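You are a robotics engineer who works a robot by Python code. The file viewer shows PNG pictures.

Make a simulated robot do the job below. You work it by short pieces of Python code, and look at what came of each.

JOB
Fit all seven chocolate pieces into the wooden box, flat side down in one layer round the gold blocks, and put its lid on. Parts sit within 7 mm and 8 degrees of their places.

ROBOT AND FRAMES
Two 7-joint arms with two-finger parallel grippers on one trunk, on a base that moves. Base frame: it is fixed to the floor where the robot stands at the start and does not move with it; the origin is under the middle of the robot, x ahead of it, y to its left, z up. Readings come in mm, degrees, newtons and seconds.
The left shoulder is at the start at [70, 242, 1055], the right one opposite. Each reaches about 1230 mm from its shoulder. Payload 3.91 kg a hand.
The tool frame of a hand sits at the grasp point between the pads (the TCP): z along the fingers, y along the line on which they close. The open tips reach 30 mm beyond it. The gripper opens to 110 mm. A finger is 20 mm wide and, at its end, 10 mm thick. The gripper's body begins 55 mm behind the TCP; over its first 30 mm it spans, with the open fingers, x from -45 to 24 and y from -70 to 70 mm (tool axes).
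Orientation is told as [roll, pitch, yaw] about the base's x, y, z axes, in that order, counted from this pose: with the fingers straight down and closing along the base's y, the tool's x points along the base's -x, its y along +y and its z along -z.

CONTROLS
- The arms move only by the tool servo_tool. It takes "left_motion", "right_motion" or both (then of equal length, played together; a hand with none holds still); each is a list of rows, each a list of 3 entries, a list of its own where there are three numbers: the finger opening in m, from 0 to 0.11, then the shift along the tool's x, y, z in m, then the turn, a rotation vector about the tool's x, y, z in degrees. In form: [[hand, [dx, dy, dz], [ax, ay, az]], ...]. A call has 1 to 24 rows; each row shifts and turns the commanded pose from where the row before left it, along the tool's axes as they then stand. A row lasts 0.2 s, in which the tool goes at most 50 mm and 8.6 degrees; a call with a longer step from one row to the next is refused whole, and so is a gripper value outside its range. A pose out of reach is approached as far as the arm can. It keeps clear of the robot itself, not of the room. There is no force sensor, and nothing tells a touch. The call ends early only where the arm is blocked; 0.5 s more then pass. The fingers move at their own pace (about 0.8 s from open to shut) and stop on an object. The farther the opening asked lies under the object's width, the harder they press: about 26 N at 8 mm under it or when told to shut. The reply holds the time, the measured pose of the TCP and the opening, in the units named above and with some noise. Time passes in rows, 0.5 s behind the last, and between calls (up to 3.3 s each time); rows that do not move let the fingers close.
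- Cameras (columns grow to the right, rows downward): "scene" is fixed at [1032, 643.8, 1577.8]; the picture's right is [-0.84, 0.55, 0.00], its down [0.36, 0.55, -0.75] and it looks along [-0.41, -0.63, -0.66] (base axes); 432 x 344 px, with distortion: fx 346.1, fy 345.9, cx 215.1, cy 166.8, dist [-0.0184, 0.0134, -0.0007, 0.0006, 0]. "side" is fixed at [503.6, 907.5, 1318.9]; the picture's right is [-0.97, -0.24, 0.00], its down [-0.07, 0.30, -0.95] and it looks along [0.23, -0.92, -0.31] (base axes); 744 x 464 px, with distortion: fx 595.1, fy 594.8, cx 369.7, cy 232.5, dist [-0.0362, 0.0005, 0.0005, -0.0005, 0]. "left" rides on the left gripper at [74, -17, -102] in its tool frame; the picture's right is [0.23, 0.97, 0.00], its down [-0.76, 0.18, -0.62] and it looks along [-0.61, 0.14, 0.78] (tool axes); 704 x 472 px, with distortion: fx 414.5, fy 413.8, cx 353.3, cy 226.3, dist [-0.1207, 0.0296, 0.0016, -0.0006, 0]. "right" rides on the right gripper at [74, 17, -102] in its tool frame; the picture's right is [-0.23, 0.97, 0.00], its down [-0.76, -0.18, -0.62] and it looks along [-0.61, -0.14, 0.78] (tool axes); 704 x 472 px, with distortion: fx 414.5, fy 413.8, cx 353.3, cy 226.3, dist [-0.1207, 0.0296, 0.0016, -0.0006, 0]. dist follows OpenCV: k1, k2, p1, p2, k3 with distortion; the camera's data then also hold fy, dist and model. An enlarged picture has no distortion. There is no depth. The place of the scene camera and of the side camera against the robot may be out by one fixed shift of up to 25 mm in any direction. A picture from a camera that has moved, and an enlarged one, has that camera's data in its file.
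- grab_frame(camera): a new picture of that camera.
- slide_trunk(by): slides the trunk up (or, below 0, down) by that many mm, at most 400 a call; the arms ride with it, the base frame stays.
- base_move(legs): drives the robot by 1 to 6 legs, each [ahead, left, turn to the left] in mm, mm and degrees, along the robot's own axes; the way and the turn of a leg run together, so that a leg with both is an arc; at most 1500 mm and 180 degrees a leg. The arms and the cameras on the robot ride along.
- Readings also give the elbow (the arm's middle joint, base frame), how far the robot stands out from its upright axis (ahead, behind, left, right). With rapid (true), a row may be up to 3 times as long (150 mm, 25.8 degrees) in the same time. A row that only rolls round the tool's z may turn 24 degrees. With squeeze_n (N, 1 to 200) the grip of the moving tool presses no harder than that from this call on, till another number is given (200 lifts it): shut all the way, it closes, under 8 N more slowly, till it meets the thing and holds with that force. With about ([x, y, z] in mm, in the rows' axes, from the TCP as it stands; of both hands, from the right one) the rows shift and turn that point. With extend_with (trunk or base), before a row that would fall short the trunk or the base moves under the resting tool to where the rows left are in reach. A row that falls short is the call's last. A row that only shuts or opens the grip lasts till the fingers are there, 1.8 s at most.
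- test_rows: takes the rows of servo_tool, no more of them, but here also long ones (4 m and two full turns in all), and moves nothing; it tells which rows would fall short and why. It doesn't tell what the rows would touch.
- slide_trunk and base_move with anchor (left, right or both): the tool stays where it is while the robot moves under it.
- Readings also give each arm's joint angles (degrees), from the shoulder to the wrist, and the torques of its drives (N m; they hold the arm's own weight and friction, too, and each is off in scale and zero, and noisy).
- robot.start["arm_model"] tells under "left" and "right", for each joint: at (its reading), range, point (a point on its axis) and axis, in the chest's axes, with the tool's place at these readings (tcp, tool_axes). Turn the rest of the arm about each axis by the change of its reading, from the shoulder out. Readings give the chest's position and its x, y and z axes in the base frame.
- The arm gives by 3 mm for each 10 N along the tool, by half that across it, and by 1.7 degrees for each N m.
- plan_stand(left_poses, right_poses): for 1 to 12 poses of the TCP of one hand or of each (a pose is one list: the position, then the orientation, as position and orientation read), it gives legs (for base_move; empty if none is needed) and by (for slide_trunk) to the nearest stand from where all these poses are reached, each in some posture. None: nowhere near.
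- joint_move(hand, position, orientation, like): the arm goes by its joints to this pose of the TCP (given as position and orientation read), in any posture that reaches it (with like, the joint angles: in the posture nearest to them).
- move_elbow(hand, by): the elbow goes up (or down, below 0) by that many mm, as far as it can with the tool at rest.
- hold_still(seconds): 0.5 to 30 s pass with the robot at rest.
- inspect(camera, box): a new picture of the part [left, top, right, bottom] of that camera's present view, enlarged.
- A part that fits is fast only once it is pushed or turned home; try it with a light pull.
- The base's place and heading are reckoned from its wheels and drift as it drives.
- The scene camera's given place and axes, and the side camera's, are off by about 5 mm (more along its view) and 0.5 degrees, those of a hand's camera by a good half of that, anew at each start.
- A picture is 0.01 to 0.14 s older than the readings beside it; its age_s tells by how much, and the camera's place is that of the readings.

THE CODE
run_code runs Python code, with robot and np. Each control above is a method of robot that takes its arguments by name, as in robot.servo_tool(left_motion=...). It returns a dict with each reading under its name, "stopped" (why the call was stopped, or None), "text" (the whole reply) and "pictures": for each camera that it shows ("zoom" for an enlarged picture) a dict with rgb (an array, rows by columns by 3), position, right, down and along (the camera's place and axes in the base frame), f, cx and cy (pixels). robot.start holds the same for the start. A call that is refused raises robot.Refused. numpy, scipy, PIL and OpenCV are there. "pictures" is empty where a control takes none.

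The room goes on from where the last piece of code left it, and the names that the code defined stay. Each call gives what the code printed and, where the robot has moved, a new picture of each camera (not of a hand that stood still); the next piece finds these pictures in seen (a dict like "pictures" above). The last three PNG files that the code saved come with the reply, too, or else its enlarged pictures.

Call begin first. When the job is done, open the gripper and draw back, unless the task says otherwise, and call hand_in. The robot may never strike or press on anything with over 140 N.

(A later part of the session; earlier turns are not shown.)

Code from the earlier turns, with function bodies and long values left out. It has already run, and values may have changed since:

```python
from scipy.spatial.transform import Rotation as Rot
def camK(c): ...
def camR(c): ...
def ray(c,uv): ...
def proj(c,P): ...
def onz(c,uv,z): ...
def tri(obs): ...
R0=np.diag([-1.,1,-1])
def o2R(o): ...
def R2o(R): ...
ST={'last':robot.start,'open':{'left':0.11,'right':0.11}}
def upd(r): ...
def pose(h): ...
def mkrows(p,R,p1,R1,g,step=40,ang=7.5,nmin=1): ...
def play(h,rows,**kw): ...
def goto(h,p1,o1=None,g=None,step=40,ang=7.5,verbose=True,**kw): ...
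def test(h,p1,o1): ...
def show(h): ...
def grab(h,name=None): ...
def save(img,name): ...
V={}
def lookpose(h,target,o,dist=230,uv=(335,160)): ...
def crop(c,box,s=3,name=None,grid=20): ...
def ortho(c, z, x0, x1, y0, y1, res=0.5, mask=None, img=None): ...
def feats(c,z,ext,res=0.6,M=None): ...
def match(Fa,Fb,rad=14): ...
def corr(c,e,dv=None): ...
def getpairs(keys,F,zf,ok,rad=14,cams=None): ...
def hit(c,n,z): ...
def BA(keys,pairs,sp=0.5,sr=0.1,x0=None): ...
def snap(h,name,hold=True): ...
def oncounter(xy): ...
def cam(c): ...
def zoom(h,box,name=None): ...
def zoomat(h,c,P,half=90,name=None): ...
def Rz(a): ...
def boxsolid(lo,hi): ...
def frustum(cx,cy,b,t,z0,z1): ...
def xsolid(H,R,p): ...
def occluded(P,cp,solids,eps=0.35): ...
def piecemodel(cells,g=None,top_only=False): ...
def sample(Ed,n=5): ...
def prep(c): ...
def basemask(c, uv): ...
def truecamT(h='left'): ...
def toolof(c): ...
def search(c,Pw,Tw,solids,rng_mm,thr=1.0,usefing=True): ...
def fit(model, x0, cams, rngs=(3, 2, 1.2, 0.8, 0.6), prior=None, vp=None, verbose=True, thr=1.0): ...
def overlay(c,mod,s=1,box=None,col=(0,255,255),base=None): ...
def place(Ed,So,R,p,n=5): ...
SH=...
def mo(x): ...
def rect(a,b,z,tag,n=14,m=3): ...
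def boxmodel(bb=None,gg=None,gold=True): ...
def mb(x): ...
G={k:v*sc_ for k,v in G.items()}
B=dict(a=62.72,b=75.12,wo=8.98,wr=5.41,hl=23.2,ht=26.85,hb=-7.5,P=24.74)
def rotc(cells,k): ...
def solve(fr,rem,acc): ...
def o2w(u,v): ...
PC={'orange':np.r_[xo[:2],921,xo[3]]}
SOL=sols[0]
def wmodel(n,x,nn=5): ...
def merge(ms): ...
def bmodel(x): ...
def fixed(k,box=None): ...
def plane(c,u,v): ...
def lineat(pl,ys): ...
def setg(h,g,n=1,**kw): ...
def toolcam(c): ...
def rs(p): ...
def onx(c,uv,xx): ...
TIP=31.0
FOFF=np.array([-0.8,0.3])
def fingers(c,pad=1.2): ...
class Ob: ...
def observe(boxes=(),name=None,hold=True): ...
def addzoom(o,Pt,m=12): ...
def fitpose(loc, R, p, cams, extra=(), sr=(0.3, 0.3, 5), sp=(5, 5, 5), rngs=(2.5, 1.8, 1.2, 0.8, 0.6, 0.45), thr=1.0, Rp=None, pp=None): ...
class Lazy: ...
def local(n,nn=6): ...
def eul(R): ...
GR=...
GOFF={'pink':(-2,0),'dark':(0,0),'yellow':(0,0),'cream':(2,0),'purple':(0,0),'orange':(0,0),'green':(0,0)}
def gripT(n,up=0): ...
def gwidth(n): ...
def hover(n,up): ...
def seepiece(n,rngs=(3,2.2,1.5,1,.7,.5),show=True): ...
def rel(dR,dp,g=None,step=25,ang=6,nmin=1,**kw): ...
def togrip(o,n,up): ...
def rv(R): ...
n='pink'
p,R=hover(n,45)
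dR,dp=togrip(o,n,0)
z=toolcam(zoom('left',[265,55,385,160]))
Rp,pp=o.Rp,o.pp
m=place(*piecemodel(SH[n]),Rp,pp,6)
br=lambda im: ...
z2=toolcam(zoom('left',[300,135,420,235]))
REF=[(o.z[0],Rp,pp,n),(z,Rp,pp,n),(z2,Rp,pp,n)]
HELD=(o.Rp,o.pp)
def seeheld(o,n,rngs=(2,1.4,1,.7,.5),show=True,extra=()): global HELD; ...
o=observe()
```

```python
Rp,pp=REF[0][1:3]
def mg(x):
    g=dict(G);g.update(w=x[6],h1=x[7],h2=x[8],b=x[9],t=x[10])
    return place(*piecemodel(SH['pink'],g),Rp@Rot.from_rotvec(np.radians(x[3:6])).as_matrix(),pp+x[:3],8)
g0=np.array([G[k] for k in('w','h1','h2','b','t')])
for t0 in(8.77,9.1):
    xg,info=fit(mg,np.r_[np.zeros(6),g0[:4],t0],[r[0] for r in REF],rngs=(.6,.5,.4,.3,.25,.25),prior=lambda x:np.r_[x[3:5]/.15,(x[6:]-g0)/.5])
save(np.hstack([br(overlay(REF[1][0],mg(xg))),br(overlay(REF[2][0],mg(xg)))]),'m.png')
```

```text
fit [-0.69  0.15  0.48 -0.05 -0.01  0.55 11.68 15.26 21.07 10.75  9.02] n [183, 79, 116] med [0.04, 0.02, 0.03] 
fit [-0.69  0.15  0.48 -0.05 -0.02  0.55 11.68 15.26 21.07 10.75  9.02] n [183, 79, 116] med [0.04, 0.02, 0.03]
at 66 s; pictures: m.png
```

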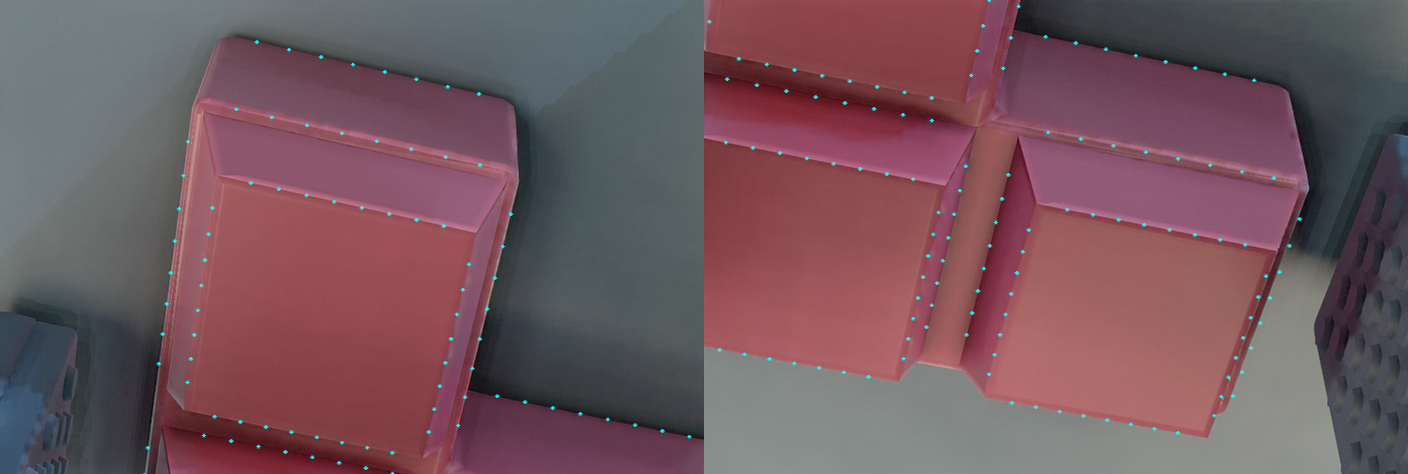

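```python
G.update(w=11.65,h1=15.2,h2=21.05,b=10.75,t=9.0)
BOX=np.array([720.84,319.76,928.75,-17.69]);B.update(hl=23.0,ht=26.6)
PLACED={}
BIAS={k:np.zeros(2) for k in SH}
def slot(n):
    k,(i,j),_=SOL[n];return Rz(90*k),np.array([(i-2)*G['P']+BIAS[n][0],(j-2.5)*G['P']+BIAS[n][1],0])
def boxlocal(withp=True,nb=26):
    Ed,So=boxmodel();Ed=[(e[0],e[1],e[2],nb) if len(e)>3 else e for e in Ed]
    return place(Ed,So,np.eye(3),np.zeros(3),7)
def placedsolids(Rb,pb):
    out=[]
    for k,(R,p) in PLACED.items(): out+=[xsolid(H,Rb@R,pb+Rb@p) for H in piecemodel(SH[k])[1]]
    return out
def heldsolids(n): return [xsolid(H+[0,0,0,.9],*HELD) for H in piecemodel(SH[n])[1]]
def tiles(o,Pt,w=230,h=154):
    u=proj(o.full,Pt);ok=(u[:,0]>0)&(u[:,0]<704)&(u[:,1]>0)&(u[:,1]<330)&basemask(o.full,u);u=u[ok]
    lo=np.maximum(u.min(0)-8,0);hi=np.minimum(u.max(0)+8,[703,335])
    nx=int(np.ceil((hi[0]-lo[0])/w));ny=int(np.ceil((hi[1]-lo[1])/h));out=[]
    xs=np.linspace(lo[0],hi[0],nx+1);ys=np.linspace(lo[1],hi[1],ny+1)
    for a in range(nx):
        for b in range(ny):
            bx=[xs[a],ys[b],xs[a+1],ys[b+1]]
            if ((u[:,0]>bx[0])&(u[:,0]<bx[2])&(u[:,1]>bx[1])&(u[:,1]<bx[3])).sum()>12: out.append(toolcam(zoom('left',bx)))
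    return out
def seebox(o,held=None,rngs=(2.2,1.6,1.1,.8,.6,.45),show=True,guess=None):
    global BOX
    loc=boxlocal();R,p=(o.R.T@Rz(BOX[3]),o.R.T@(BOX[:3]-o.p)) if guess is None else guess
    Rr,pr=o.R.T@Rz(BOX[3]),o.R.T@(BOX[:3]-o.p)
    o.t=tiles(o,loc[0]@R.T+p,300,200)
    ex=placedsolids(R,p)+(heldsolids(held) if held else [])
    # first stage on the outline only, since the rim's parallel lines are easily mixed up
    k=np.isin(loc[2],['rimout','gtop','gbot','floor']);l1=(loc[0][k],loc[1][k],loc[2][k],loc[3])
    R1,p1,info=fitpose(l1,R,p,o.t,extra=ex,sr=(.15,.15,1),sp=(3,3,2),rngs=(3,2,1.3),Rp=Rr,pp=pr,thr=2)
    ex=placedsolids(R1,p1)+(heldsolids(held) if held else [])
    R1,p1,info=fitpose(loc,R1,p1,o.t,extra=ex,sr=(.15,.15,1),sp=(3,3,2),rngs=(1,.7,.5),Rp=Rr,pp=pr)
    o.Rb,o.pb=R1,p1;o.binfo=info
    print('box world',o.p+o.R@p1,eul(o.R@R1),info['txt'])
    if show: save(br(overlay(o.full,info['mod'],2,(60,0,660,330))),'box.png')
def inbox(o):
    R,p=HELD;return o.Rb.T@R,o.Rb.T@(p-o.pb)
def err(o,n):
    R,p=inbox(o);Rs,ps=slot(n)
    cs=np.array([[i*G['P'],j*G['P'],0] for i,j in SH[n]]);d=cs@R.T+p-(cs@Rs.T+ps)
    print('in box: mean off',d.mean(0),'rot',rv(R@Rs.T),'worst xy',np.abs(d[:,:2]).max().round(2),'z',d[:,2].min().round(1),d[:,2].max().round(1),'tip z',(o.Rb.T@(np.r_[FOFF,TIP]-o.pb))[2].round(1))
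    return d
def toslot(o,n,up):
    Rs,ps=slot(n);R,p=HELD
    Rt=o.Rb@Rs@R.T;return Rt,o.pb+o.Rb@(ps+[0,0,up])-Rt@p
def slotworld(n,up):
    Rs,ps=slot(n);R,p=HELD;Rb=Rz(BOX[3])
    Rt=Rb@Rs@R.T;return BOX[:3]+Rb@(ps+[0,0,up])-Rt@p,Rt
o=observe();seeheld(o,n)
BIAS['pink']=np.array([0,-.3])
p,R=slotworld(n,45);print(p,R2o(R))
goto('left',p+[0,0,30],R,step=35);goto('left',p,R)
o=observe();seeheld(o,n);seebox(o,n);err(o,n)
```

```text
held: off nominal [-0.67  0.24 -0.14] [-0.25 -0.22 -0.25] change [-0.17  0.11  0.24 -0.18  0.92  0.03] n [126] med [0.04] in.3 0.99
[ 714.74  260.11 1009.61] [  -0.25   -0.22 -107.94]
left t 69.4 p [712.6, 261.1, 1042.2] o [-0.1, -0.1, -108.0] g 47.9 q [112.5, 53.4, -97.9, 109.7, 105.8, -95.0, -52.0] elb [395.4, 655.1, 1185.2]
left t 70.1 p [717.2, 260.6, 1013.1] o [-0.1, -0.1, -107.9] g 47.9 q [110.8, 53.5, -99.1, 110.2, 103.9, -92.8, -51.8] elb [402.5, 656.3, 1176.5]
held: off nominal [-0.65  0.24 -0.27] [-0.14 -0.37 -0.14] change [-0.13 -0.08  0.14 -0.11  0.15 -0.11] n [126] med [0.04] in.3 0.91
box world [720.79 318.08 928.4 ] [  0.06  -0.04 -17.71] n [50, 42, 100, 58] med [0.08, 0.06, 0.08, 0.07] in.3 0.97
in box: mean off [ 1.62  2.87 48.8 ] rot [ 0.29 -0.01 -0.06] worst xy 2.88 z 48.8 48.9 tip z 53.5
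at 71 s; pictures: scene, left, side, held.png, box.png
```

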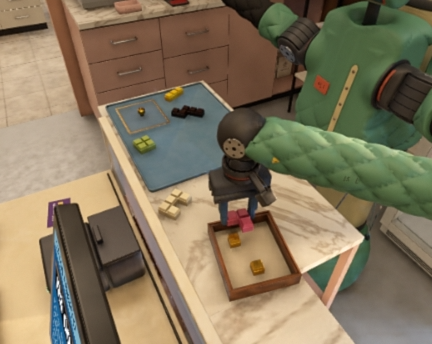

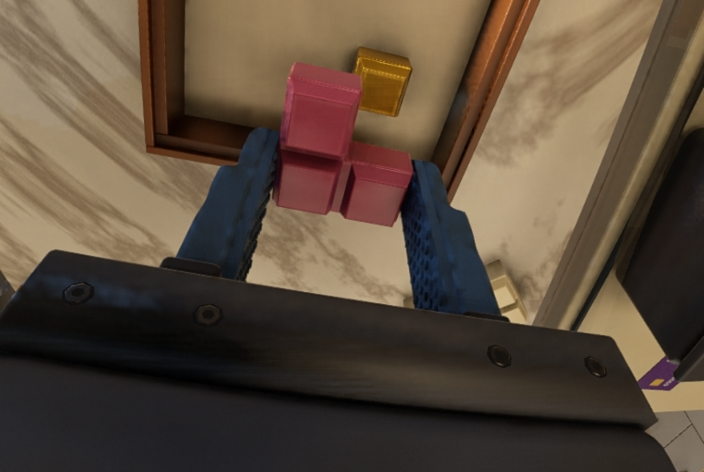

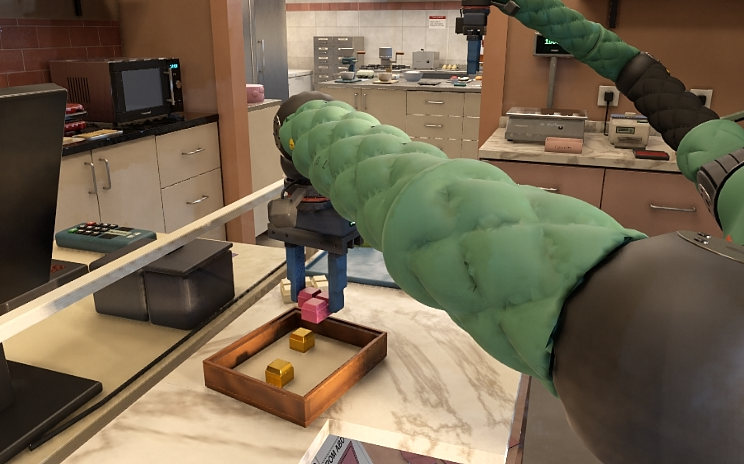

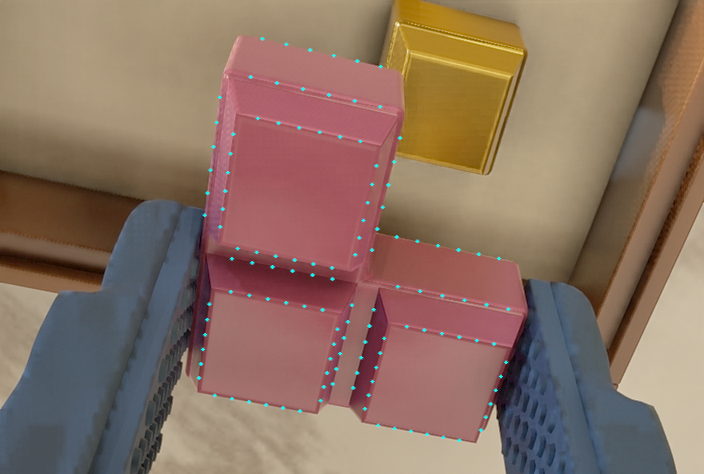

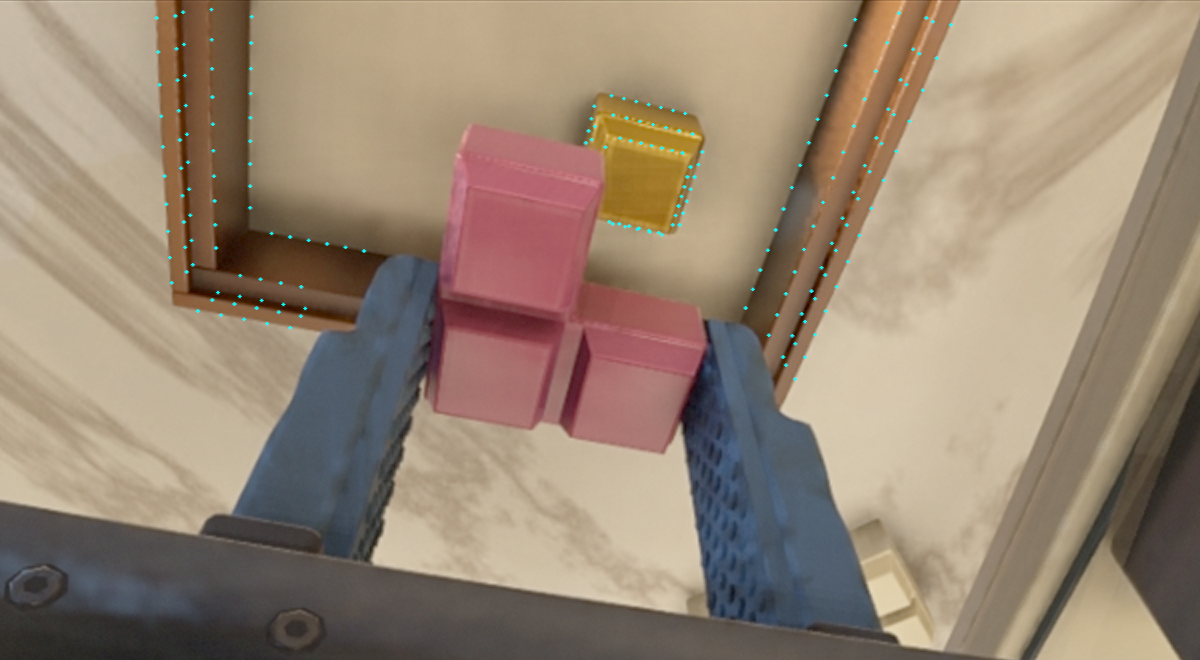

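```python
def step(o,n,up,gain=1.,rot=True,show=True,**kw):
    dR,dp=toslot(o,n,up)
    a=rv(dR)
    if not rot or np.linalg.norm(a)<.15:
        R,p=HELD;cs=np.mean([[i*G['P'],j*G['P'],0] for i,j in SH[n]],axis=0);c=R@cs+p
        dp=dp+dR@c-c;dR=np.eye(3)
    print('-> up',up,'move',dp,rv(dR))
    rel(dR,dp*gain,step=kw.get('step',8))
    o=observe();seeheld(o,n,show=show);seebox(o,n,show=show);o.d=err(o,n);print('   read',ST['last']['left_position'],ST['last']['left_orientation'])
    return o
o=step(o,n,33);o=step(o,n,29)
```

```text
-> up 33 move [-2.67 -1.57 15.78] [ 0.01 -0.29 -0.06]
held: off nominal [-0.64  0.28 -0.29] [-0.23 -0.32 -0.17] change [ 0.02  0.03  0.01  0.1  -0.05  0.03] n [126] med [0.04] in.3 0.91
box world [721.11 318.52 928.09] [  0.06  -0.03 -17.72] n [49, 40, 105, 67] med [0.09, 0.08, 0.08, 0.06] in.3 0.97
in box: mean off [-1.38  1.   31.13] rot [-0.18  0.08  0.01] worst xy 1.38 z 31.1 31.2 tip z 35.9
   read [714.6, 260.4, 995.0] [-0.3, -0.4, -107.9]
-> up 29 move [-1.09  1.34  2.14] [-0.08  0.18  0.01]
held: off nominal [-0.64  0.29 -0.28] [-0.25 -0.28 -0.18] change [ 0.03  0.01 -0.02  0.02 -0.04  0.01] n [126] med [0.04] in.3 0.92
box world [721.18 318.08 927.39] [  0.05  -0.02 -17.69] n [52, 42, 107, 66] med [0.09, 0.07, 0.08, 0.06] in.3 0.96
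in box: mean off [-0.37 -0.57 28.84] rot [-0.24  0.05 -0.01] worst xy 0.57 z 28.8 28.9 tip z 33.6
   read [714.6, 259.2, 991.7] [-0.3, -0.4, -107.9]
at 73 s; pictures: scene, left, side, held.png, box.png
```

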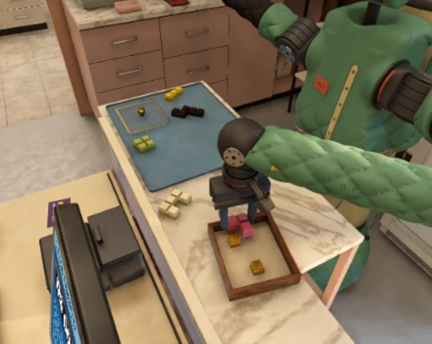

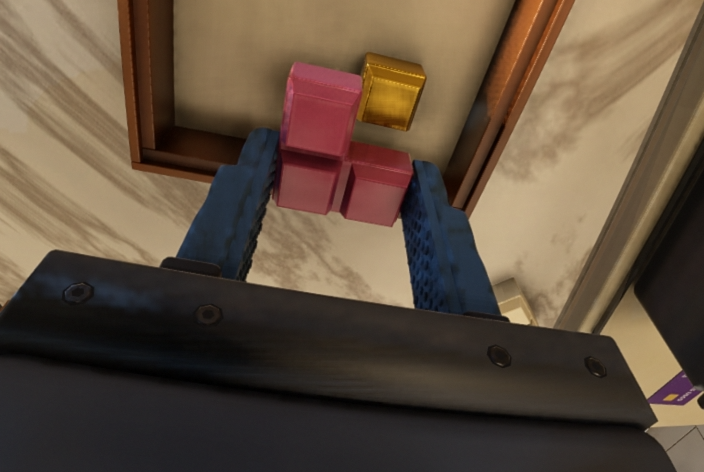

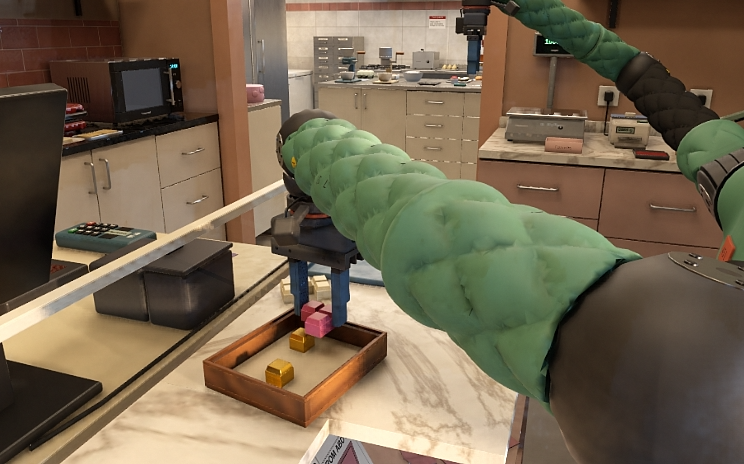

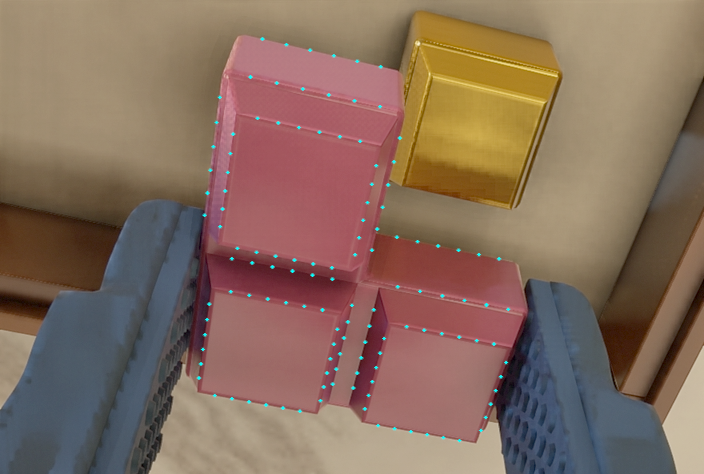

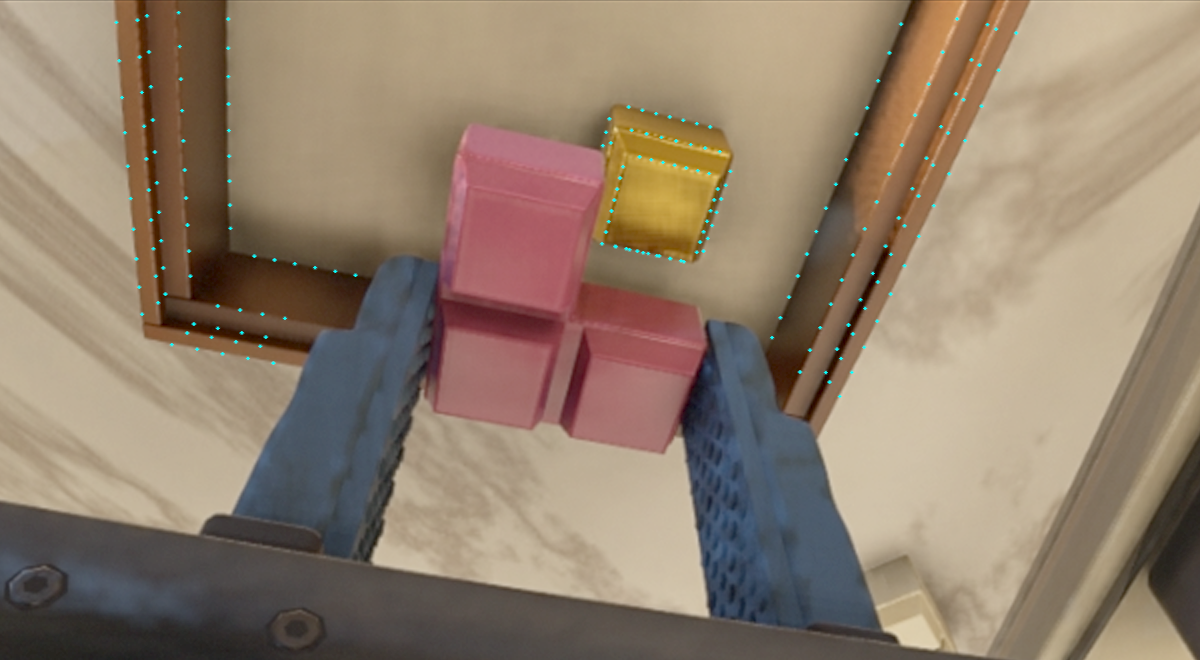

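```python
import io,contextlib
def quiet(f,*a,**k):
    with contextlib.redirect_stdout(io.StringIO()): return f(*a,**k)
def tcpinbox(o): return o.Rb.T@(-o.pb)
prev=o
for mv in [(0,0,-5),(0,0,-5),(0,0,0),(0,0,0),(0,0,2),(0,0,2),(.5,0,0),(.5,0,0),(-.5,0,0),(-.5,0,0),(0,.5,0),(0,-.5,0),(0,0,2),(0,0,2)]:
    rel(np.eye(3),mv);o=observe();quiet(seebox,o,n,show=False)
    d=prev.Rb@(tcpinbox(o)-tcpinbox(prev));dr=prev.R.T@(o.raw['tp']-prev.raw['tp'])
    print(mv,'seen',d,'err',d-mv,'read',dr,'rot',rv(prev.Rb@o.Rb.T),ST['last']['left_joint angles'],ST['last']['chest position']);prev=o
```

```text
(0, 0, -5) seen [-0.24 -0.38 -5.  ] err [-0.24 -0.38 -0.  ] read [ 0.11  0.13 -6.2 ] rot [ 0.01  0.01 -0.01] [109.4, 53.8, -98.9, 110.9, 103.3, -92.0, -51.4] [7.9, -1.6, 1052.2]
(0, 0, -5) seen [ 0.43  0.78 -5.14] err [ 0.43  0.78 -0.14] read [ 0.65  0.8  -5.61] rot [0.02 0.   0.02] [109.6, 53.7, -98.7, 110.6, 103.6, -92.4, -51.5] [7.9, -1.6, 1052.2]
(0, 0, 0) seen [ 0.02 -0.01  0.02] err [ 0.02 -0.01  0.02] read [0. 0. 0.] rot [-0.   -0.01  0.01] [109.6, 53.7, -98.7, 110.6, 103.6, -92.4, -51.5] [7.9, -1.6, 1052.2]
(0, 0, 0) seen [-0.01  0.   -0.01] err [-0.01  0.   -0.01] read [0. 0. 0.] rot [ 0.  0. -0.] [109.6, 53.7, -98.7, 110.6, 103.6, -92.4, -51.5] [7.9, -1.6, 1052.2]
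(0, 0, 2) seen [-0.42 -0.06  2.12] err [-0.42 -0.06  0.12] read [-1.1  -1.2   2.91] rot [-0.01  0.03 -0.01] [109.5, 53.7, -98.7, 110.7, 103.5, -92.2, -51.4] [7.9, -1.6, 1052.2]
(0, 0, 2) seen [-1.21  0.09  1.34] err [-1.21  0.09 -0.66] read [-1.48  0.59  1.21] rot [-0.01 -0.05 -0.  ] [109.4, 53.6, -98.7, 110.8, 103.4, -92.1, -51.3] [7.9, -1.6, 1052.2]
(0.5, 0, 0) seen [ 0.9  -0.29  0.32] err [ 0.4  -0.29  0.32] read [ 1.37 -0.97  0.09] rot [0.01 0.01 0.  ] [109.3, 53.7, -98.7, 110.8, 103.3, -92.1, -51.4] [7.9, -1.6, 1052.2]
(0.5, 0, 0) seen [ 0.03 -0.01 -0.04] err [-0.47 -0.01 -0.04] read [0. 0. 0.] rot [-0.   -0.   -0.01] [109.3, 53.7, -98.7, 110.8, 103.3, -92.1, -51.4] [7.9, -1.6, 1052.2]
(-0.5, 0, 0) seen [-0.   -0.    0.02] err [ 0.5  -0.    0.02] read [0. 0. 0.] rot [ 0.   -0.01  0.01] [109.3, 53.7, -98.7, 110.8, 103.3, -92.1, -51.4] [7.9, -1.6, 1052.2]
(-0.5, 0, 0) seen [-0.01  0.01  0.01] err [0.49 0.01 0.01] read [0. 0. 0.] rot [ 0.01 -0.    0.  ] [109.3, 53.7, -98.7, 110.8, 103.3, -92.1, -51.4] [7.9, -1.6, 1052.2]
(0, 0.5, 0) seen [-0.32  0.34 -0.68] err [-0.32 -0.16 -0.68] read [-0.96  2.21  0.79] rot [-0.03  0.   -0.01] [109.4, 53.6, -98.6, 110.7, 103.4, -92.2, -51.4] [7.9, -1.6, 1052.2]
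(0, -0.5, 0) seen [-0.01 -0.02  0.03] err [-0.01  0.48  0.03] read [0. 0. 0.] rot [-0.01  0.   -0.01] [109.4, 53.6, -98.6, 110.7, 103.4, -92.2, -51.4] [7.9, -1.6, 1052.2]
(0, 0, 2) seen [-0.15 -0.36  2.03] err [-0.15 -0.36  0.03] read [-1.09 -1.75  0.42] rot [ 0.02 -0.    0.02] [109.2, 53.7, -98.7, 110.8, 103.3, -92.1, -51.3] [7.9, -1.6, 1052.2]
(0, 0, 2) seen [-0.19 -0.42  2.96] err [-0.19 -0.42  0.96] read [ 0.1  -1.06  3.5 ] rot [-0.02  0.01 -0.02] [109.0, 53.8, -98.7, 111.0, 103.1, -91.9, -51.2] [7.9, -1.6, 1052.2]
at 86 s; pictures: scene, side, 273_zoom.png, 274_zoom.png, 275_zoom.png
```

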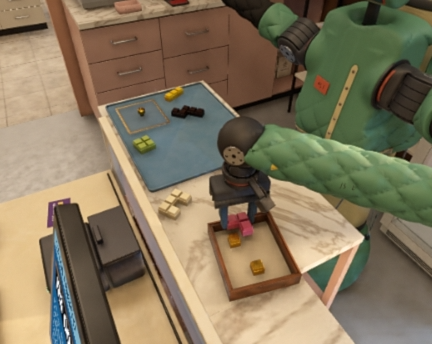

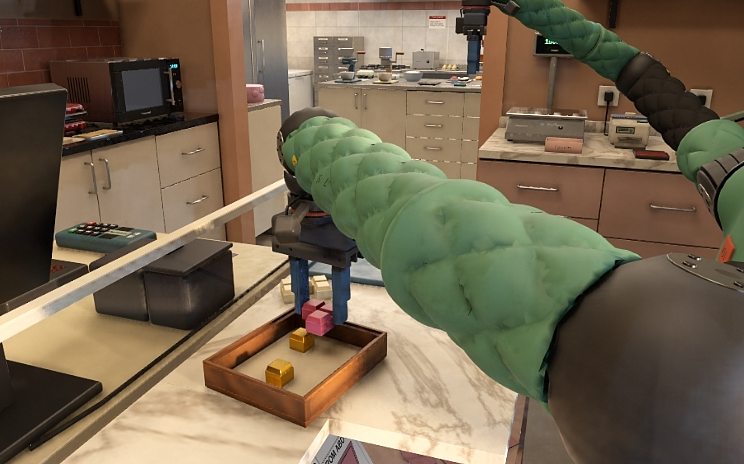

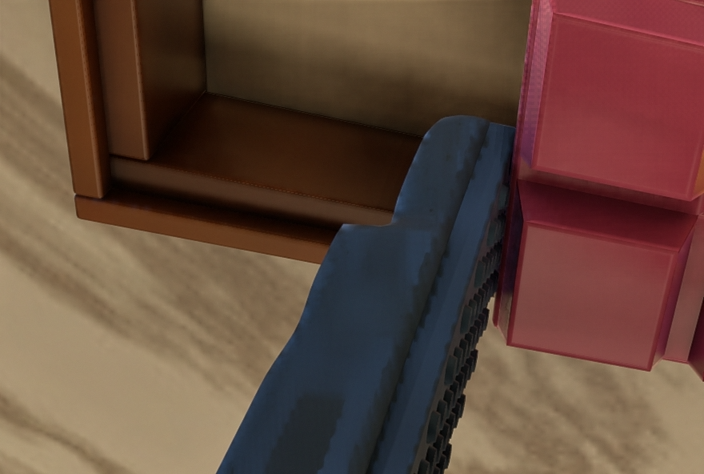

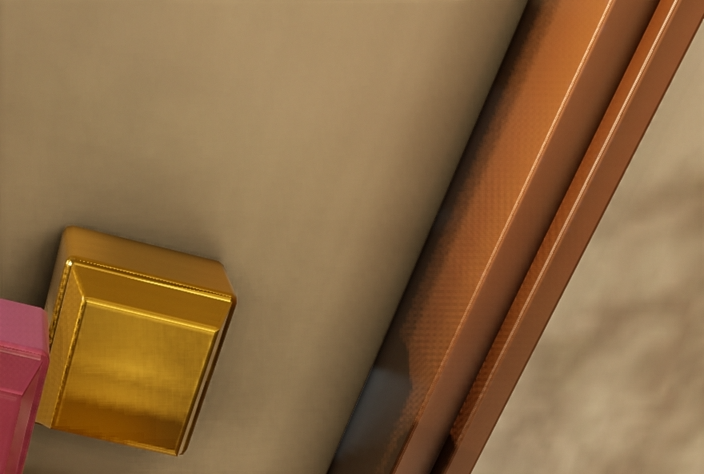

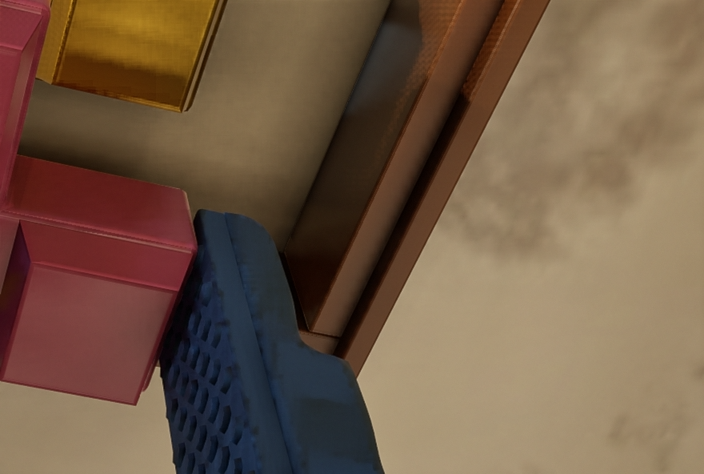

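```python
BIAS['pink']=np.array([-.2,0.1])
def step(o,n,up,gain=.8,rot=True,show=True,sp=6):
    dR,dp=toslot(o,n,up)
    a=rv(dR);R,p=HELD;cs=np.mean([[i*G['P'],j*G['P'],0] for i,j in SH[n]],axis=0);c=R@cs+p
    dc=dp+dR@c-c
    w=o.Rb.T@dc;w[:2]*=gain;dc=o.Rb@w
    if not rot or np.linalg.norm(a)<.25: dR=np.eye(3)
    dp=dc-(dR@c-c)
    print('-> up',up,'move(box axes)',w,rv(dR))
    rel(dR,dp,step=sp)
    return look(n,show)
def look(n,show=True):
    o=observe();quiet(seeheld,o,n,show=show);quiet(seebox,o,n,show=show)
    print('   held change',o.hinfo['x'],o.hinfo['txt'],'| box',o.p+o.R@o.pb,eul(o.R@o.Rb)[2].round(2),o.binfo['txt'][-8:],'g',ST['last']['left_opening'])
    o.d=err(o,n);return o
o=look(n);o=step(o,n,25.5)
for up in(21,16.5,12):
    if np.abs(o.d[:,:2]).max()>1.0: break
    o=step(o,n,up)
```

```text
held change [-0.03 -0.01  0.03 -0.03  0.04  0.01] n [126] med [0.04] in.3 0.92 | box [720.14 318.01 928.12] -17.69 n.3 0.98 g 47.9
in box: mean off [-0.52 -2.08 30.89] rot [-0.21  0.09 -0.01] worst xy 2.09 z 30.8 30.9 tip z 35.6
-> up 25.5 move(box axes) [ 0.41  1.67 -5.39] [0. 0. 0.]
   held change [ 0.06  0.04 -0.07  0.1  -0.07  0.01] n [126] med [0.04] in.3 0.92 | box [721.05 319.1  928.32] -17.67 n.3 0.96 g 47.9
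in box: mean off [ 0.43 -0.51 25.52] rot [-0.27  0.01  0.01] worst xy 0.51 z 25.4 25.6 tip z 30.3
-> up 21 move(box axes) [-0.35  0.41 -4.52] [-0.01  0.27  0.01]
   held change [-0.23 -0.    0.82  0.35 -0.14 -0.26] n [125] med [0.1] in.3 0.89 | box [721.28 318.86 927.87] -17.7 n.3 0.97 g 47.9
in box: mean off [-0.16 -0.38 22.18] rot [ 0.07 -0.41 -0.27] worst xy 0.45 z 22.1 22.3 tip z 26.1
-> up 16.5 move(box axes) [ 0.13  0.3  -5.68] [ 0.4  -0.08 -0.27]
   held change [ 0.17 -0.02 -0.7  -0.38  0.17  0.28] n [126] med [0.05] in.3 0.89 | box [720.47 318.07 927.44] -17.71 n.3 0.98 g 47.9
in box: mean off [-0.1   0.41 14.3 ] rot [ 0.24 -0.03 -0.  ] worst xy 0.41 z 14.3 14.4 tip z 18.9
-> up 12 move(box axes) [ 0.08 -0.33 -2.3 ] [0. 0. 0.]
   held change [ 0.01 -0.   -0.02  0.   -0.01 -0.05] n [126] med [0.05] in.3 0.90 | box [721.67 318.87 927.58] -17.7 n.3 0.98 g 47.9
in box: mean off [ 0.34 -0.15 12.86] rot [ 0.21 -0.07 -0.04] worst xy 0.35 z 12.8 12.9 tip z 17.5
at 91 s; pictures: scene, left, side, held.png, box.png
```

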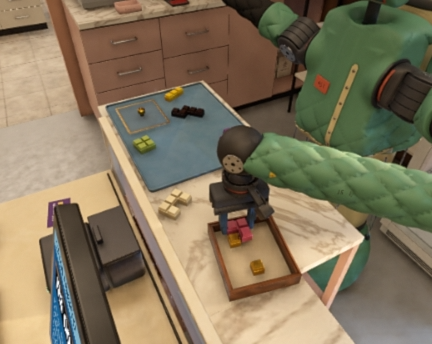

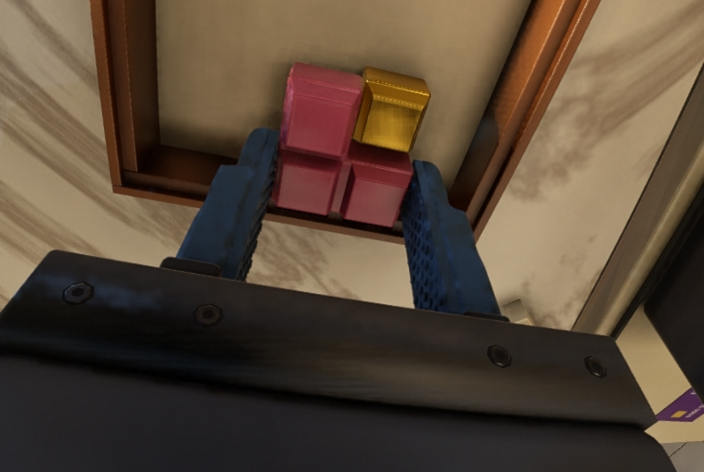

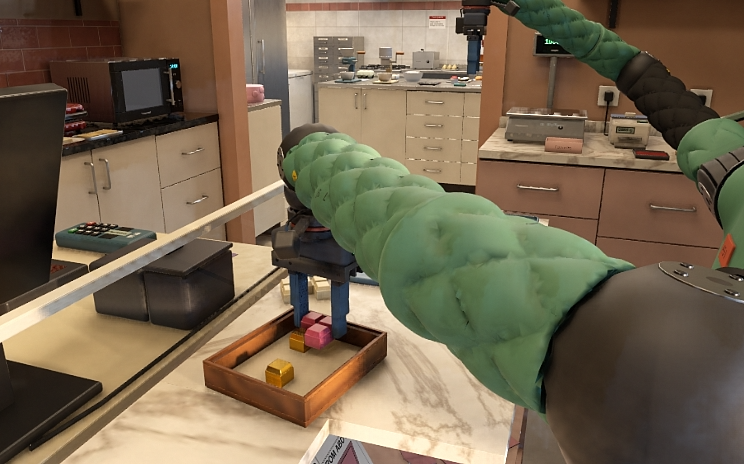

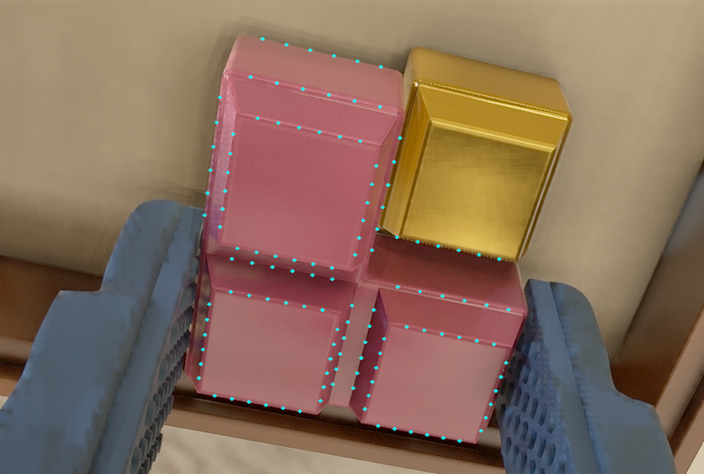

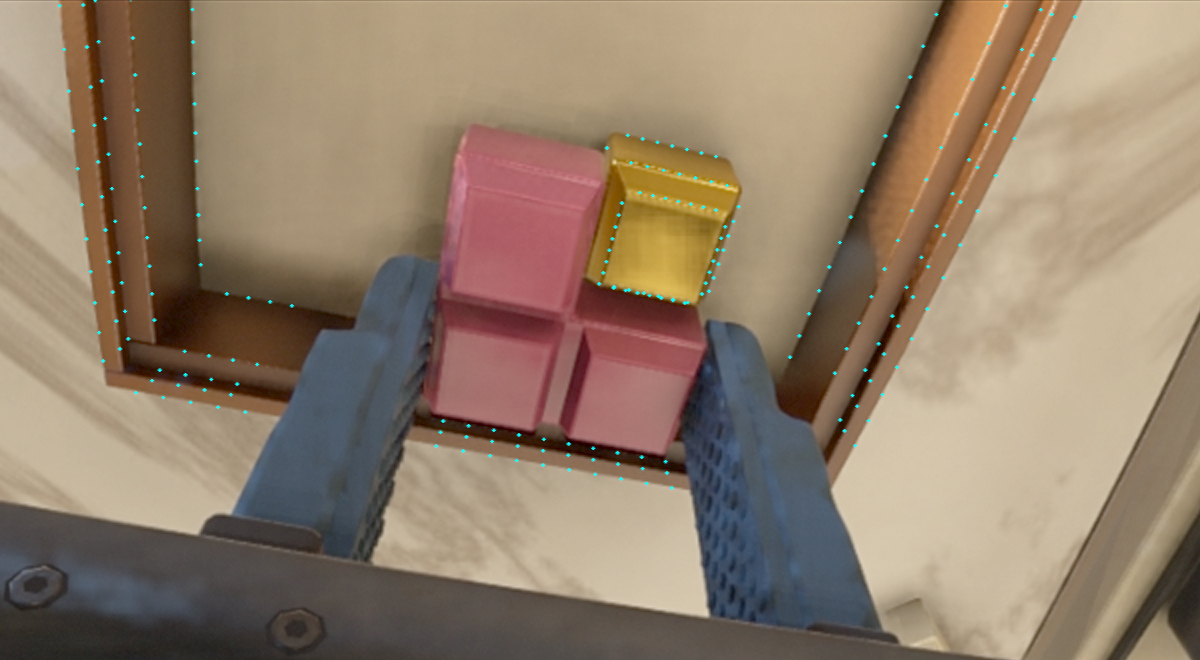

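```python
def score(info,s=.12):
    r=np.concatenate(info['r']);return float(np.exp(-.5*(r/s)**2).sum())
def boxsolids(R,p): return [xsolid(H,R,p) for H in boxmodel()[1]]+placedsolids(R,p)
def seeheld(o,n,show=True,extra=(),wide=False):
    global HELD
    loc=local(n,8);R,p=HELD
    z=addzoom(o,loc[0]@R.T+p,14)
    c=[fitpose(loc,R,p,[z],sr=(1,1,1.5),sp=(1.5,1.5,1.5),rngs=rg,extra=extra) for rg in[(.6,.45,.35),(1.8,1.2,.8,.5,.35)]+([(3.5,2.5,1.8,1.2,.8,.5,.35)] if wide else [])]
    R1,p1,info=max(c,key=lambda q:score(q[2]))
    Rt,pt=gripT(n);print('held: off nominal',(R1.T@(-p1)-pt),rv(R1.T@Rt.T),'change',info['x'],info['txt'])
    HELD=(R1,p1);o.hz=z;o.hinfo=info
    if show: save(br(overlay(z,info['mod'])),'held.png')
def look(n,show=True):
    o=observe();quiet(seebox,o,n,show=show);quiet(seeheld,o,n,show=show,extra=boxsolids(o.Rb,o.pb))
    print('   held change',o.hinfo['x'],o.hinfo['txt'],'| box',o.p+o.R@o.pb,eul(o.R@o.Rb)[2].round(2),o.binfo['txt'][-8:],'g',ST['last']['left_opening'])
    o.d=err(o,n);return o
o=step(o,n,6);o=step(o,n,.8)
```

```text
-> up 6 move(box axes) [-0.27  0.12 -6.86] [0. 0. 0.]
   held change [-0.01  0.    0.06  0.01 -0.02  0.05] n [160] med [0.03] in.3 1.00 | box [721.01 319.04 928.16] -17.72 n.3 0.97 g 47.9
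in box: mean off [-0.2   0.41  7.25] rot [ 0.25 -0.05 -0.01] worst xy 0.41 z 7.2 7.3 tip z 11.8
-> up 0.8 move(box axes) [ 0.16 -0.33 -6.45] [ 0.05 -0.25 -0.01]
   held change [-0.04  0.    0.05  0.07  0.05 -0.02] n [159] med [0.05] in.3 0.95 | box [721.49 318.67 927.86] -17.55 n.3 0.96 g 47.9
in box: mean off [1.36 0.12 0.85] rot [-0.16  0.2  -0.12] worst xy 1.4 z 0.8 0.9 tip z 5.4
at 94 s; pictures: scene, left, side, box.png, held.png
```

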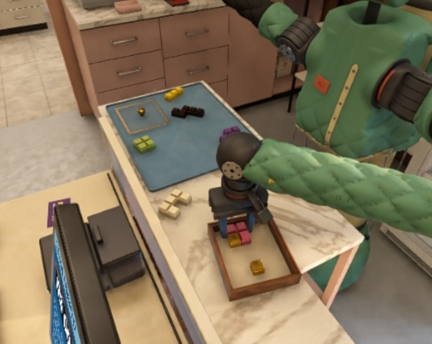

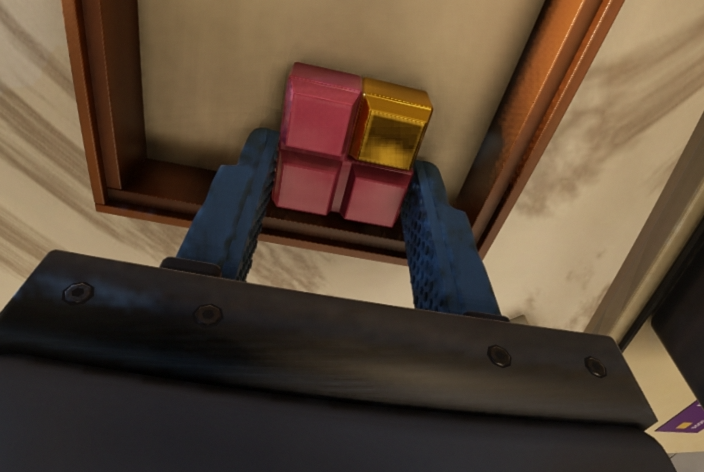

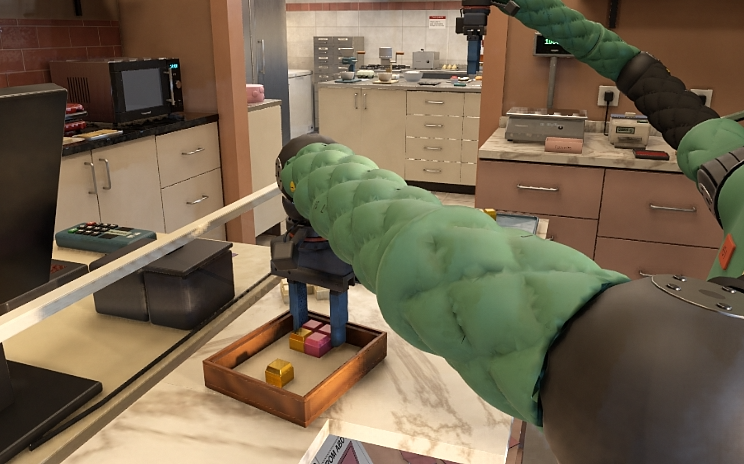

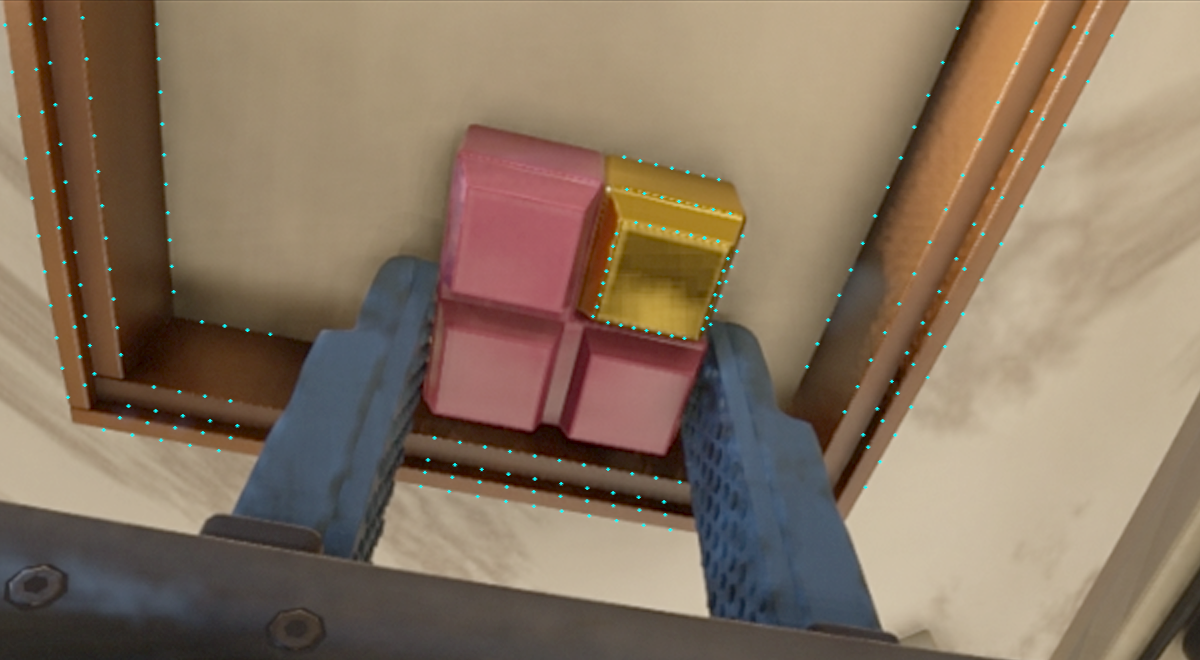

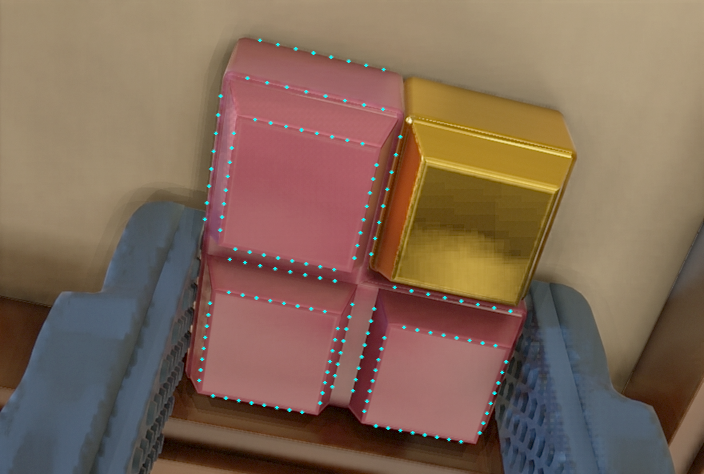

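```python
o=step(o,n,.6,gain=1,rot=False)
if np.abs(o.d[:,:2]).max()>.7: o=step(o,n,.6,gain=.8,rot=False)
def release(n,extra=7):
    setg('left',(gwidth(n)+extra)/1000,2)
def seeplaced(o,n,show=True,wide=False):
    R,p=PLACED[n];loc=local(n,8)
    ex=[xsolid(H,o.Rb,o.pb) for H in boxmodel()[1]]
    for k,(R2,p2) in PLACED.items():
        if k!=n: ex+=[xsolid(H,o.Rb@R2,o.pb+o.Rb@p2) for H in piecemodel(SH[k])[1]]
    Rt,pt=o.Rb@R,o.pb+o.Rb@p
    z=addzoom(o,loc[0]@Rt.T+pt,14)
    c=[fitpose(loc,Rt,pt,[z],sr=(1,1,2),sp=(2,2,2),rngs=rg,extra=ex) for rg in[(.7,.5,.35),(1.8,1.2,.8,.5,.35)]+([(3.5,2.5,1.8,1.2,.8,.5,.35)] if wide else [])]
    R1,p1,info=max(c,key=lambda q:score(q[2]))
    R,p=o.Rb.T@R1,o.Rb.T@(p1-o.pb);PLACED[n]=(R,p)
    Rs,ps=slot(n);ps=ps-np.r_[BIAS[n],0];cs=np.array([[i*G['P'],j*G['P'],0] for i,j in SH[n]]);d=cs@R.T+p-(cs@Rs.T+ps)
    print(n,'placed: off nominal',d.mean(0),'rot',rv(R@Rs.T),'z',d[:,2].min().round(1),d[:,2].max().round(1),info['txt'])
    if show: save(br(overlay(z,info['mod'])),'held.png')
    return d
if np.abs(o.d[:,:2]).max()<1.0:
    PLACED[n]=inbox(o);release(n);rel(np.eye(3),[0,0,-35],step=12)
    o=observe();seebox(o);seeplaced(o,n)
```

```text
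-> up 0.6 move(box axes) [-1.36 -0.12 -0.25] [0. 0. 0.]
   held change [-0.    0.03 -0.01  0.06  0.01  0.01] n [158] med [0.05] in.3 0.96 | box [720.57 318.45 927.49] -17.51 n.3 0.97 g 47.9
in box: mean off [0.04 0.32 0.72] rot [-0.09  0.07 -0.19] worst xy 0.34 z 0.7 0.7 tip z 5.2
box world [721.37 319.33 929.32] [  0.11  -0.09 -17.56] n [49, 62, 112, 95] med [0.1, 0.05, 0.06, 0.06] in.3 0.97
pink placed: off nominal [-0.54  0.58  0.87] rot [-0.05  0.23 -0.14] z 0.8 0.9 n [176] med [0.04] in.3 0.92
at 97 s; pictures: scene, left, side, box.png, held.png
```

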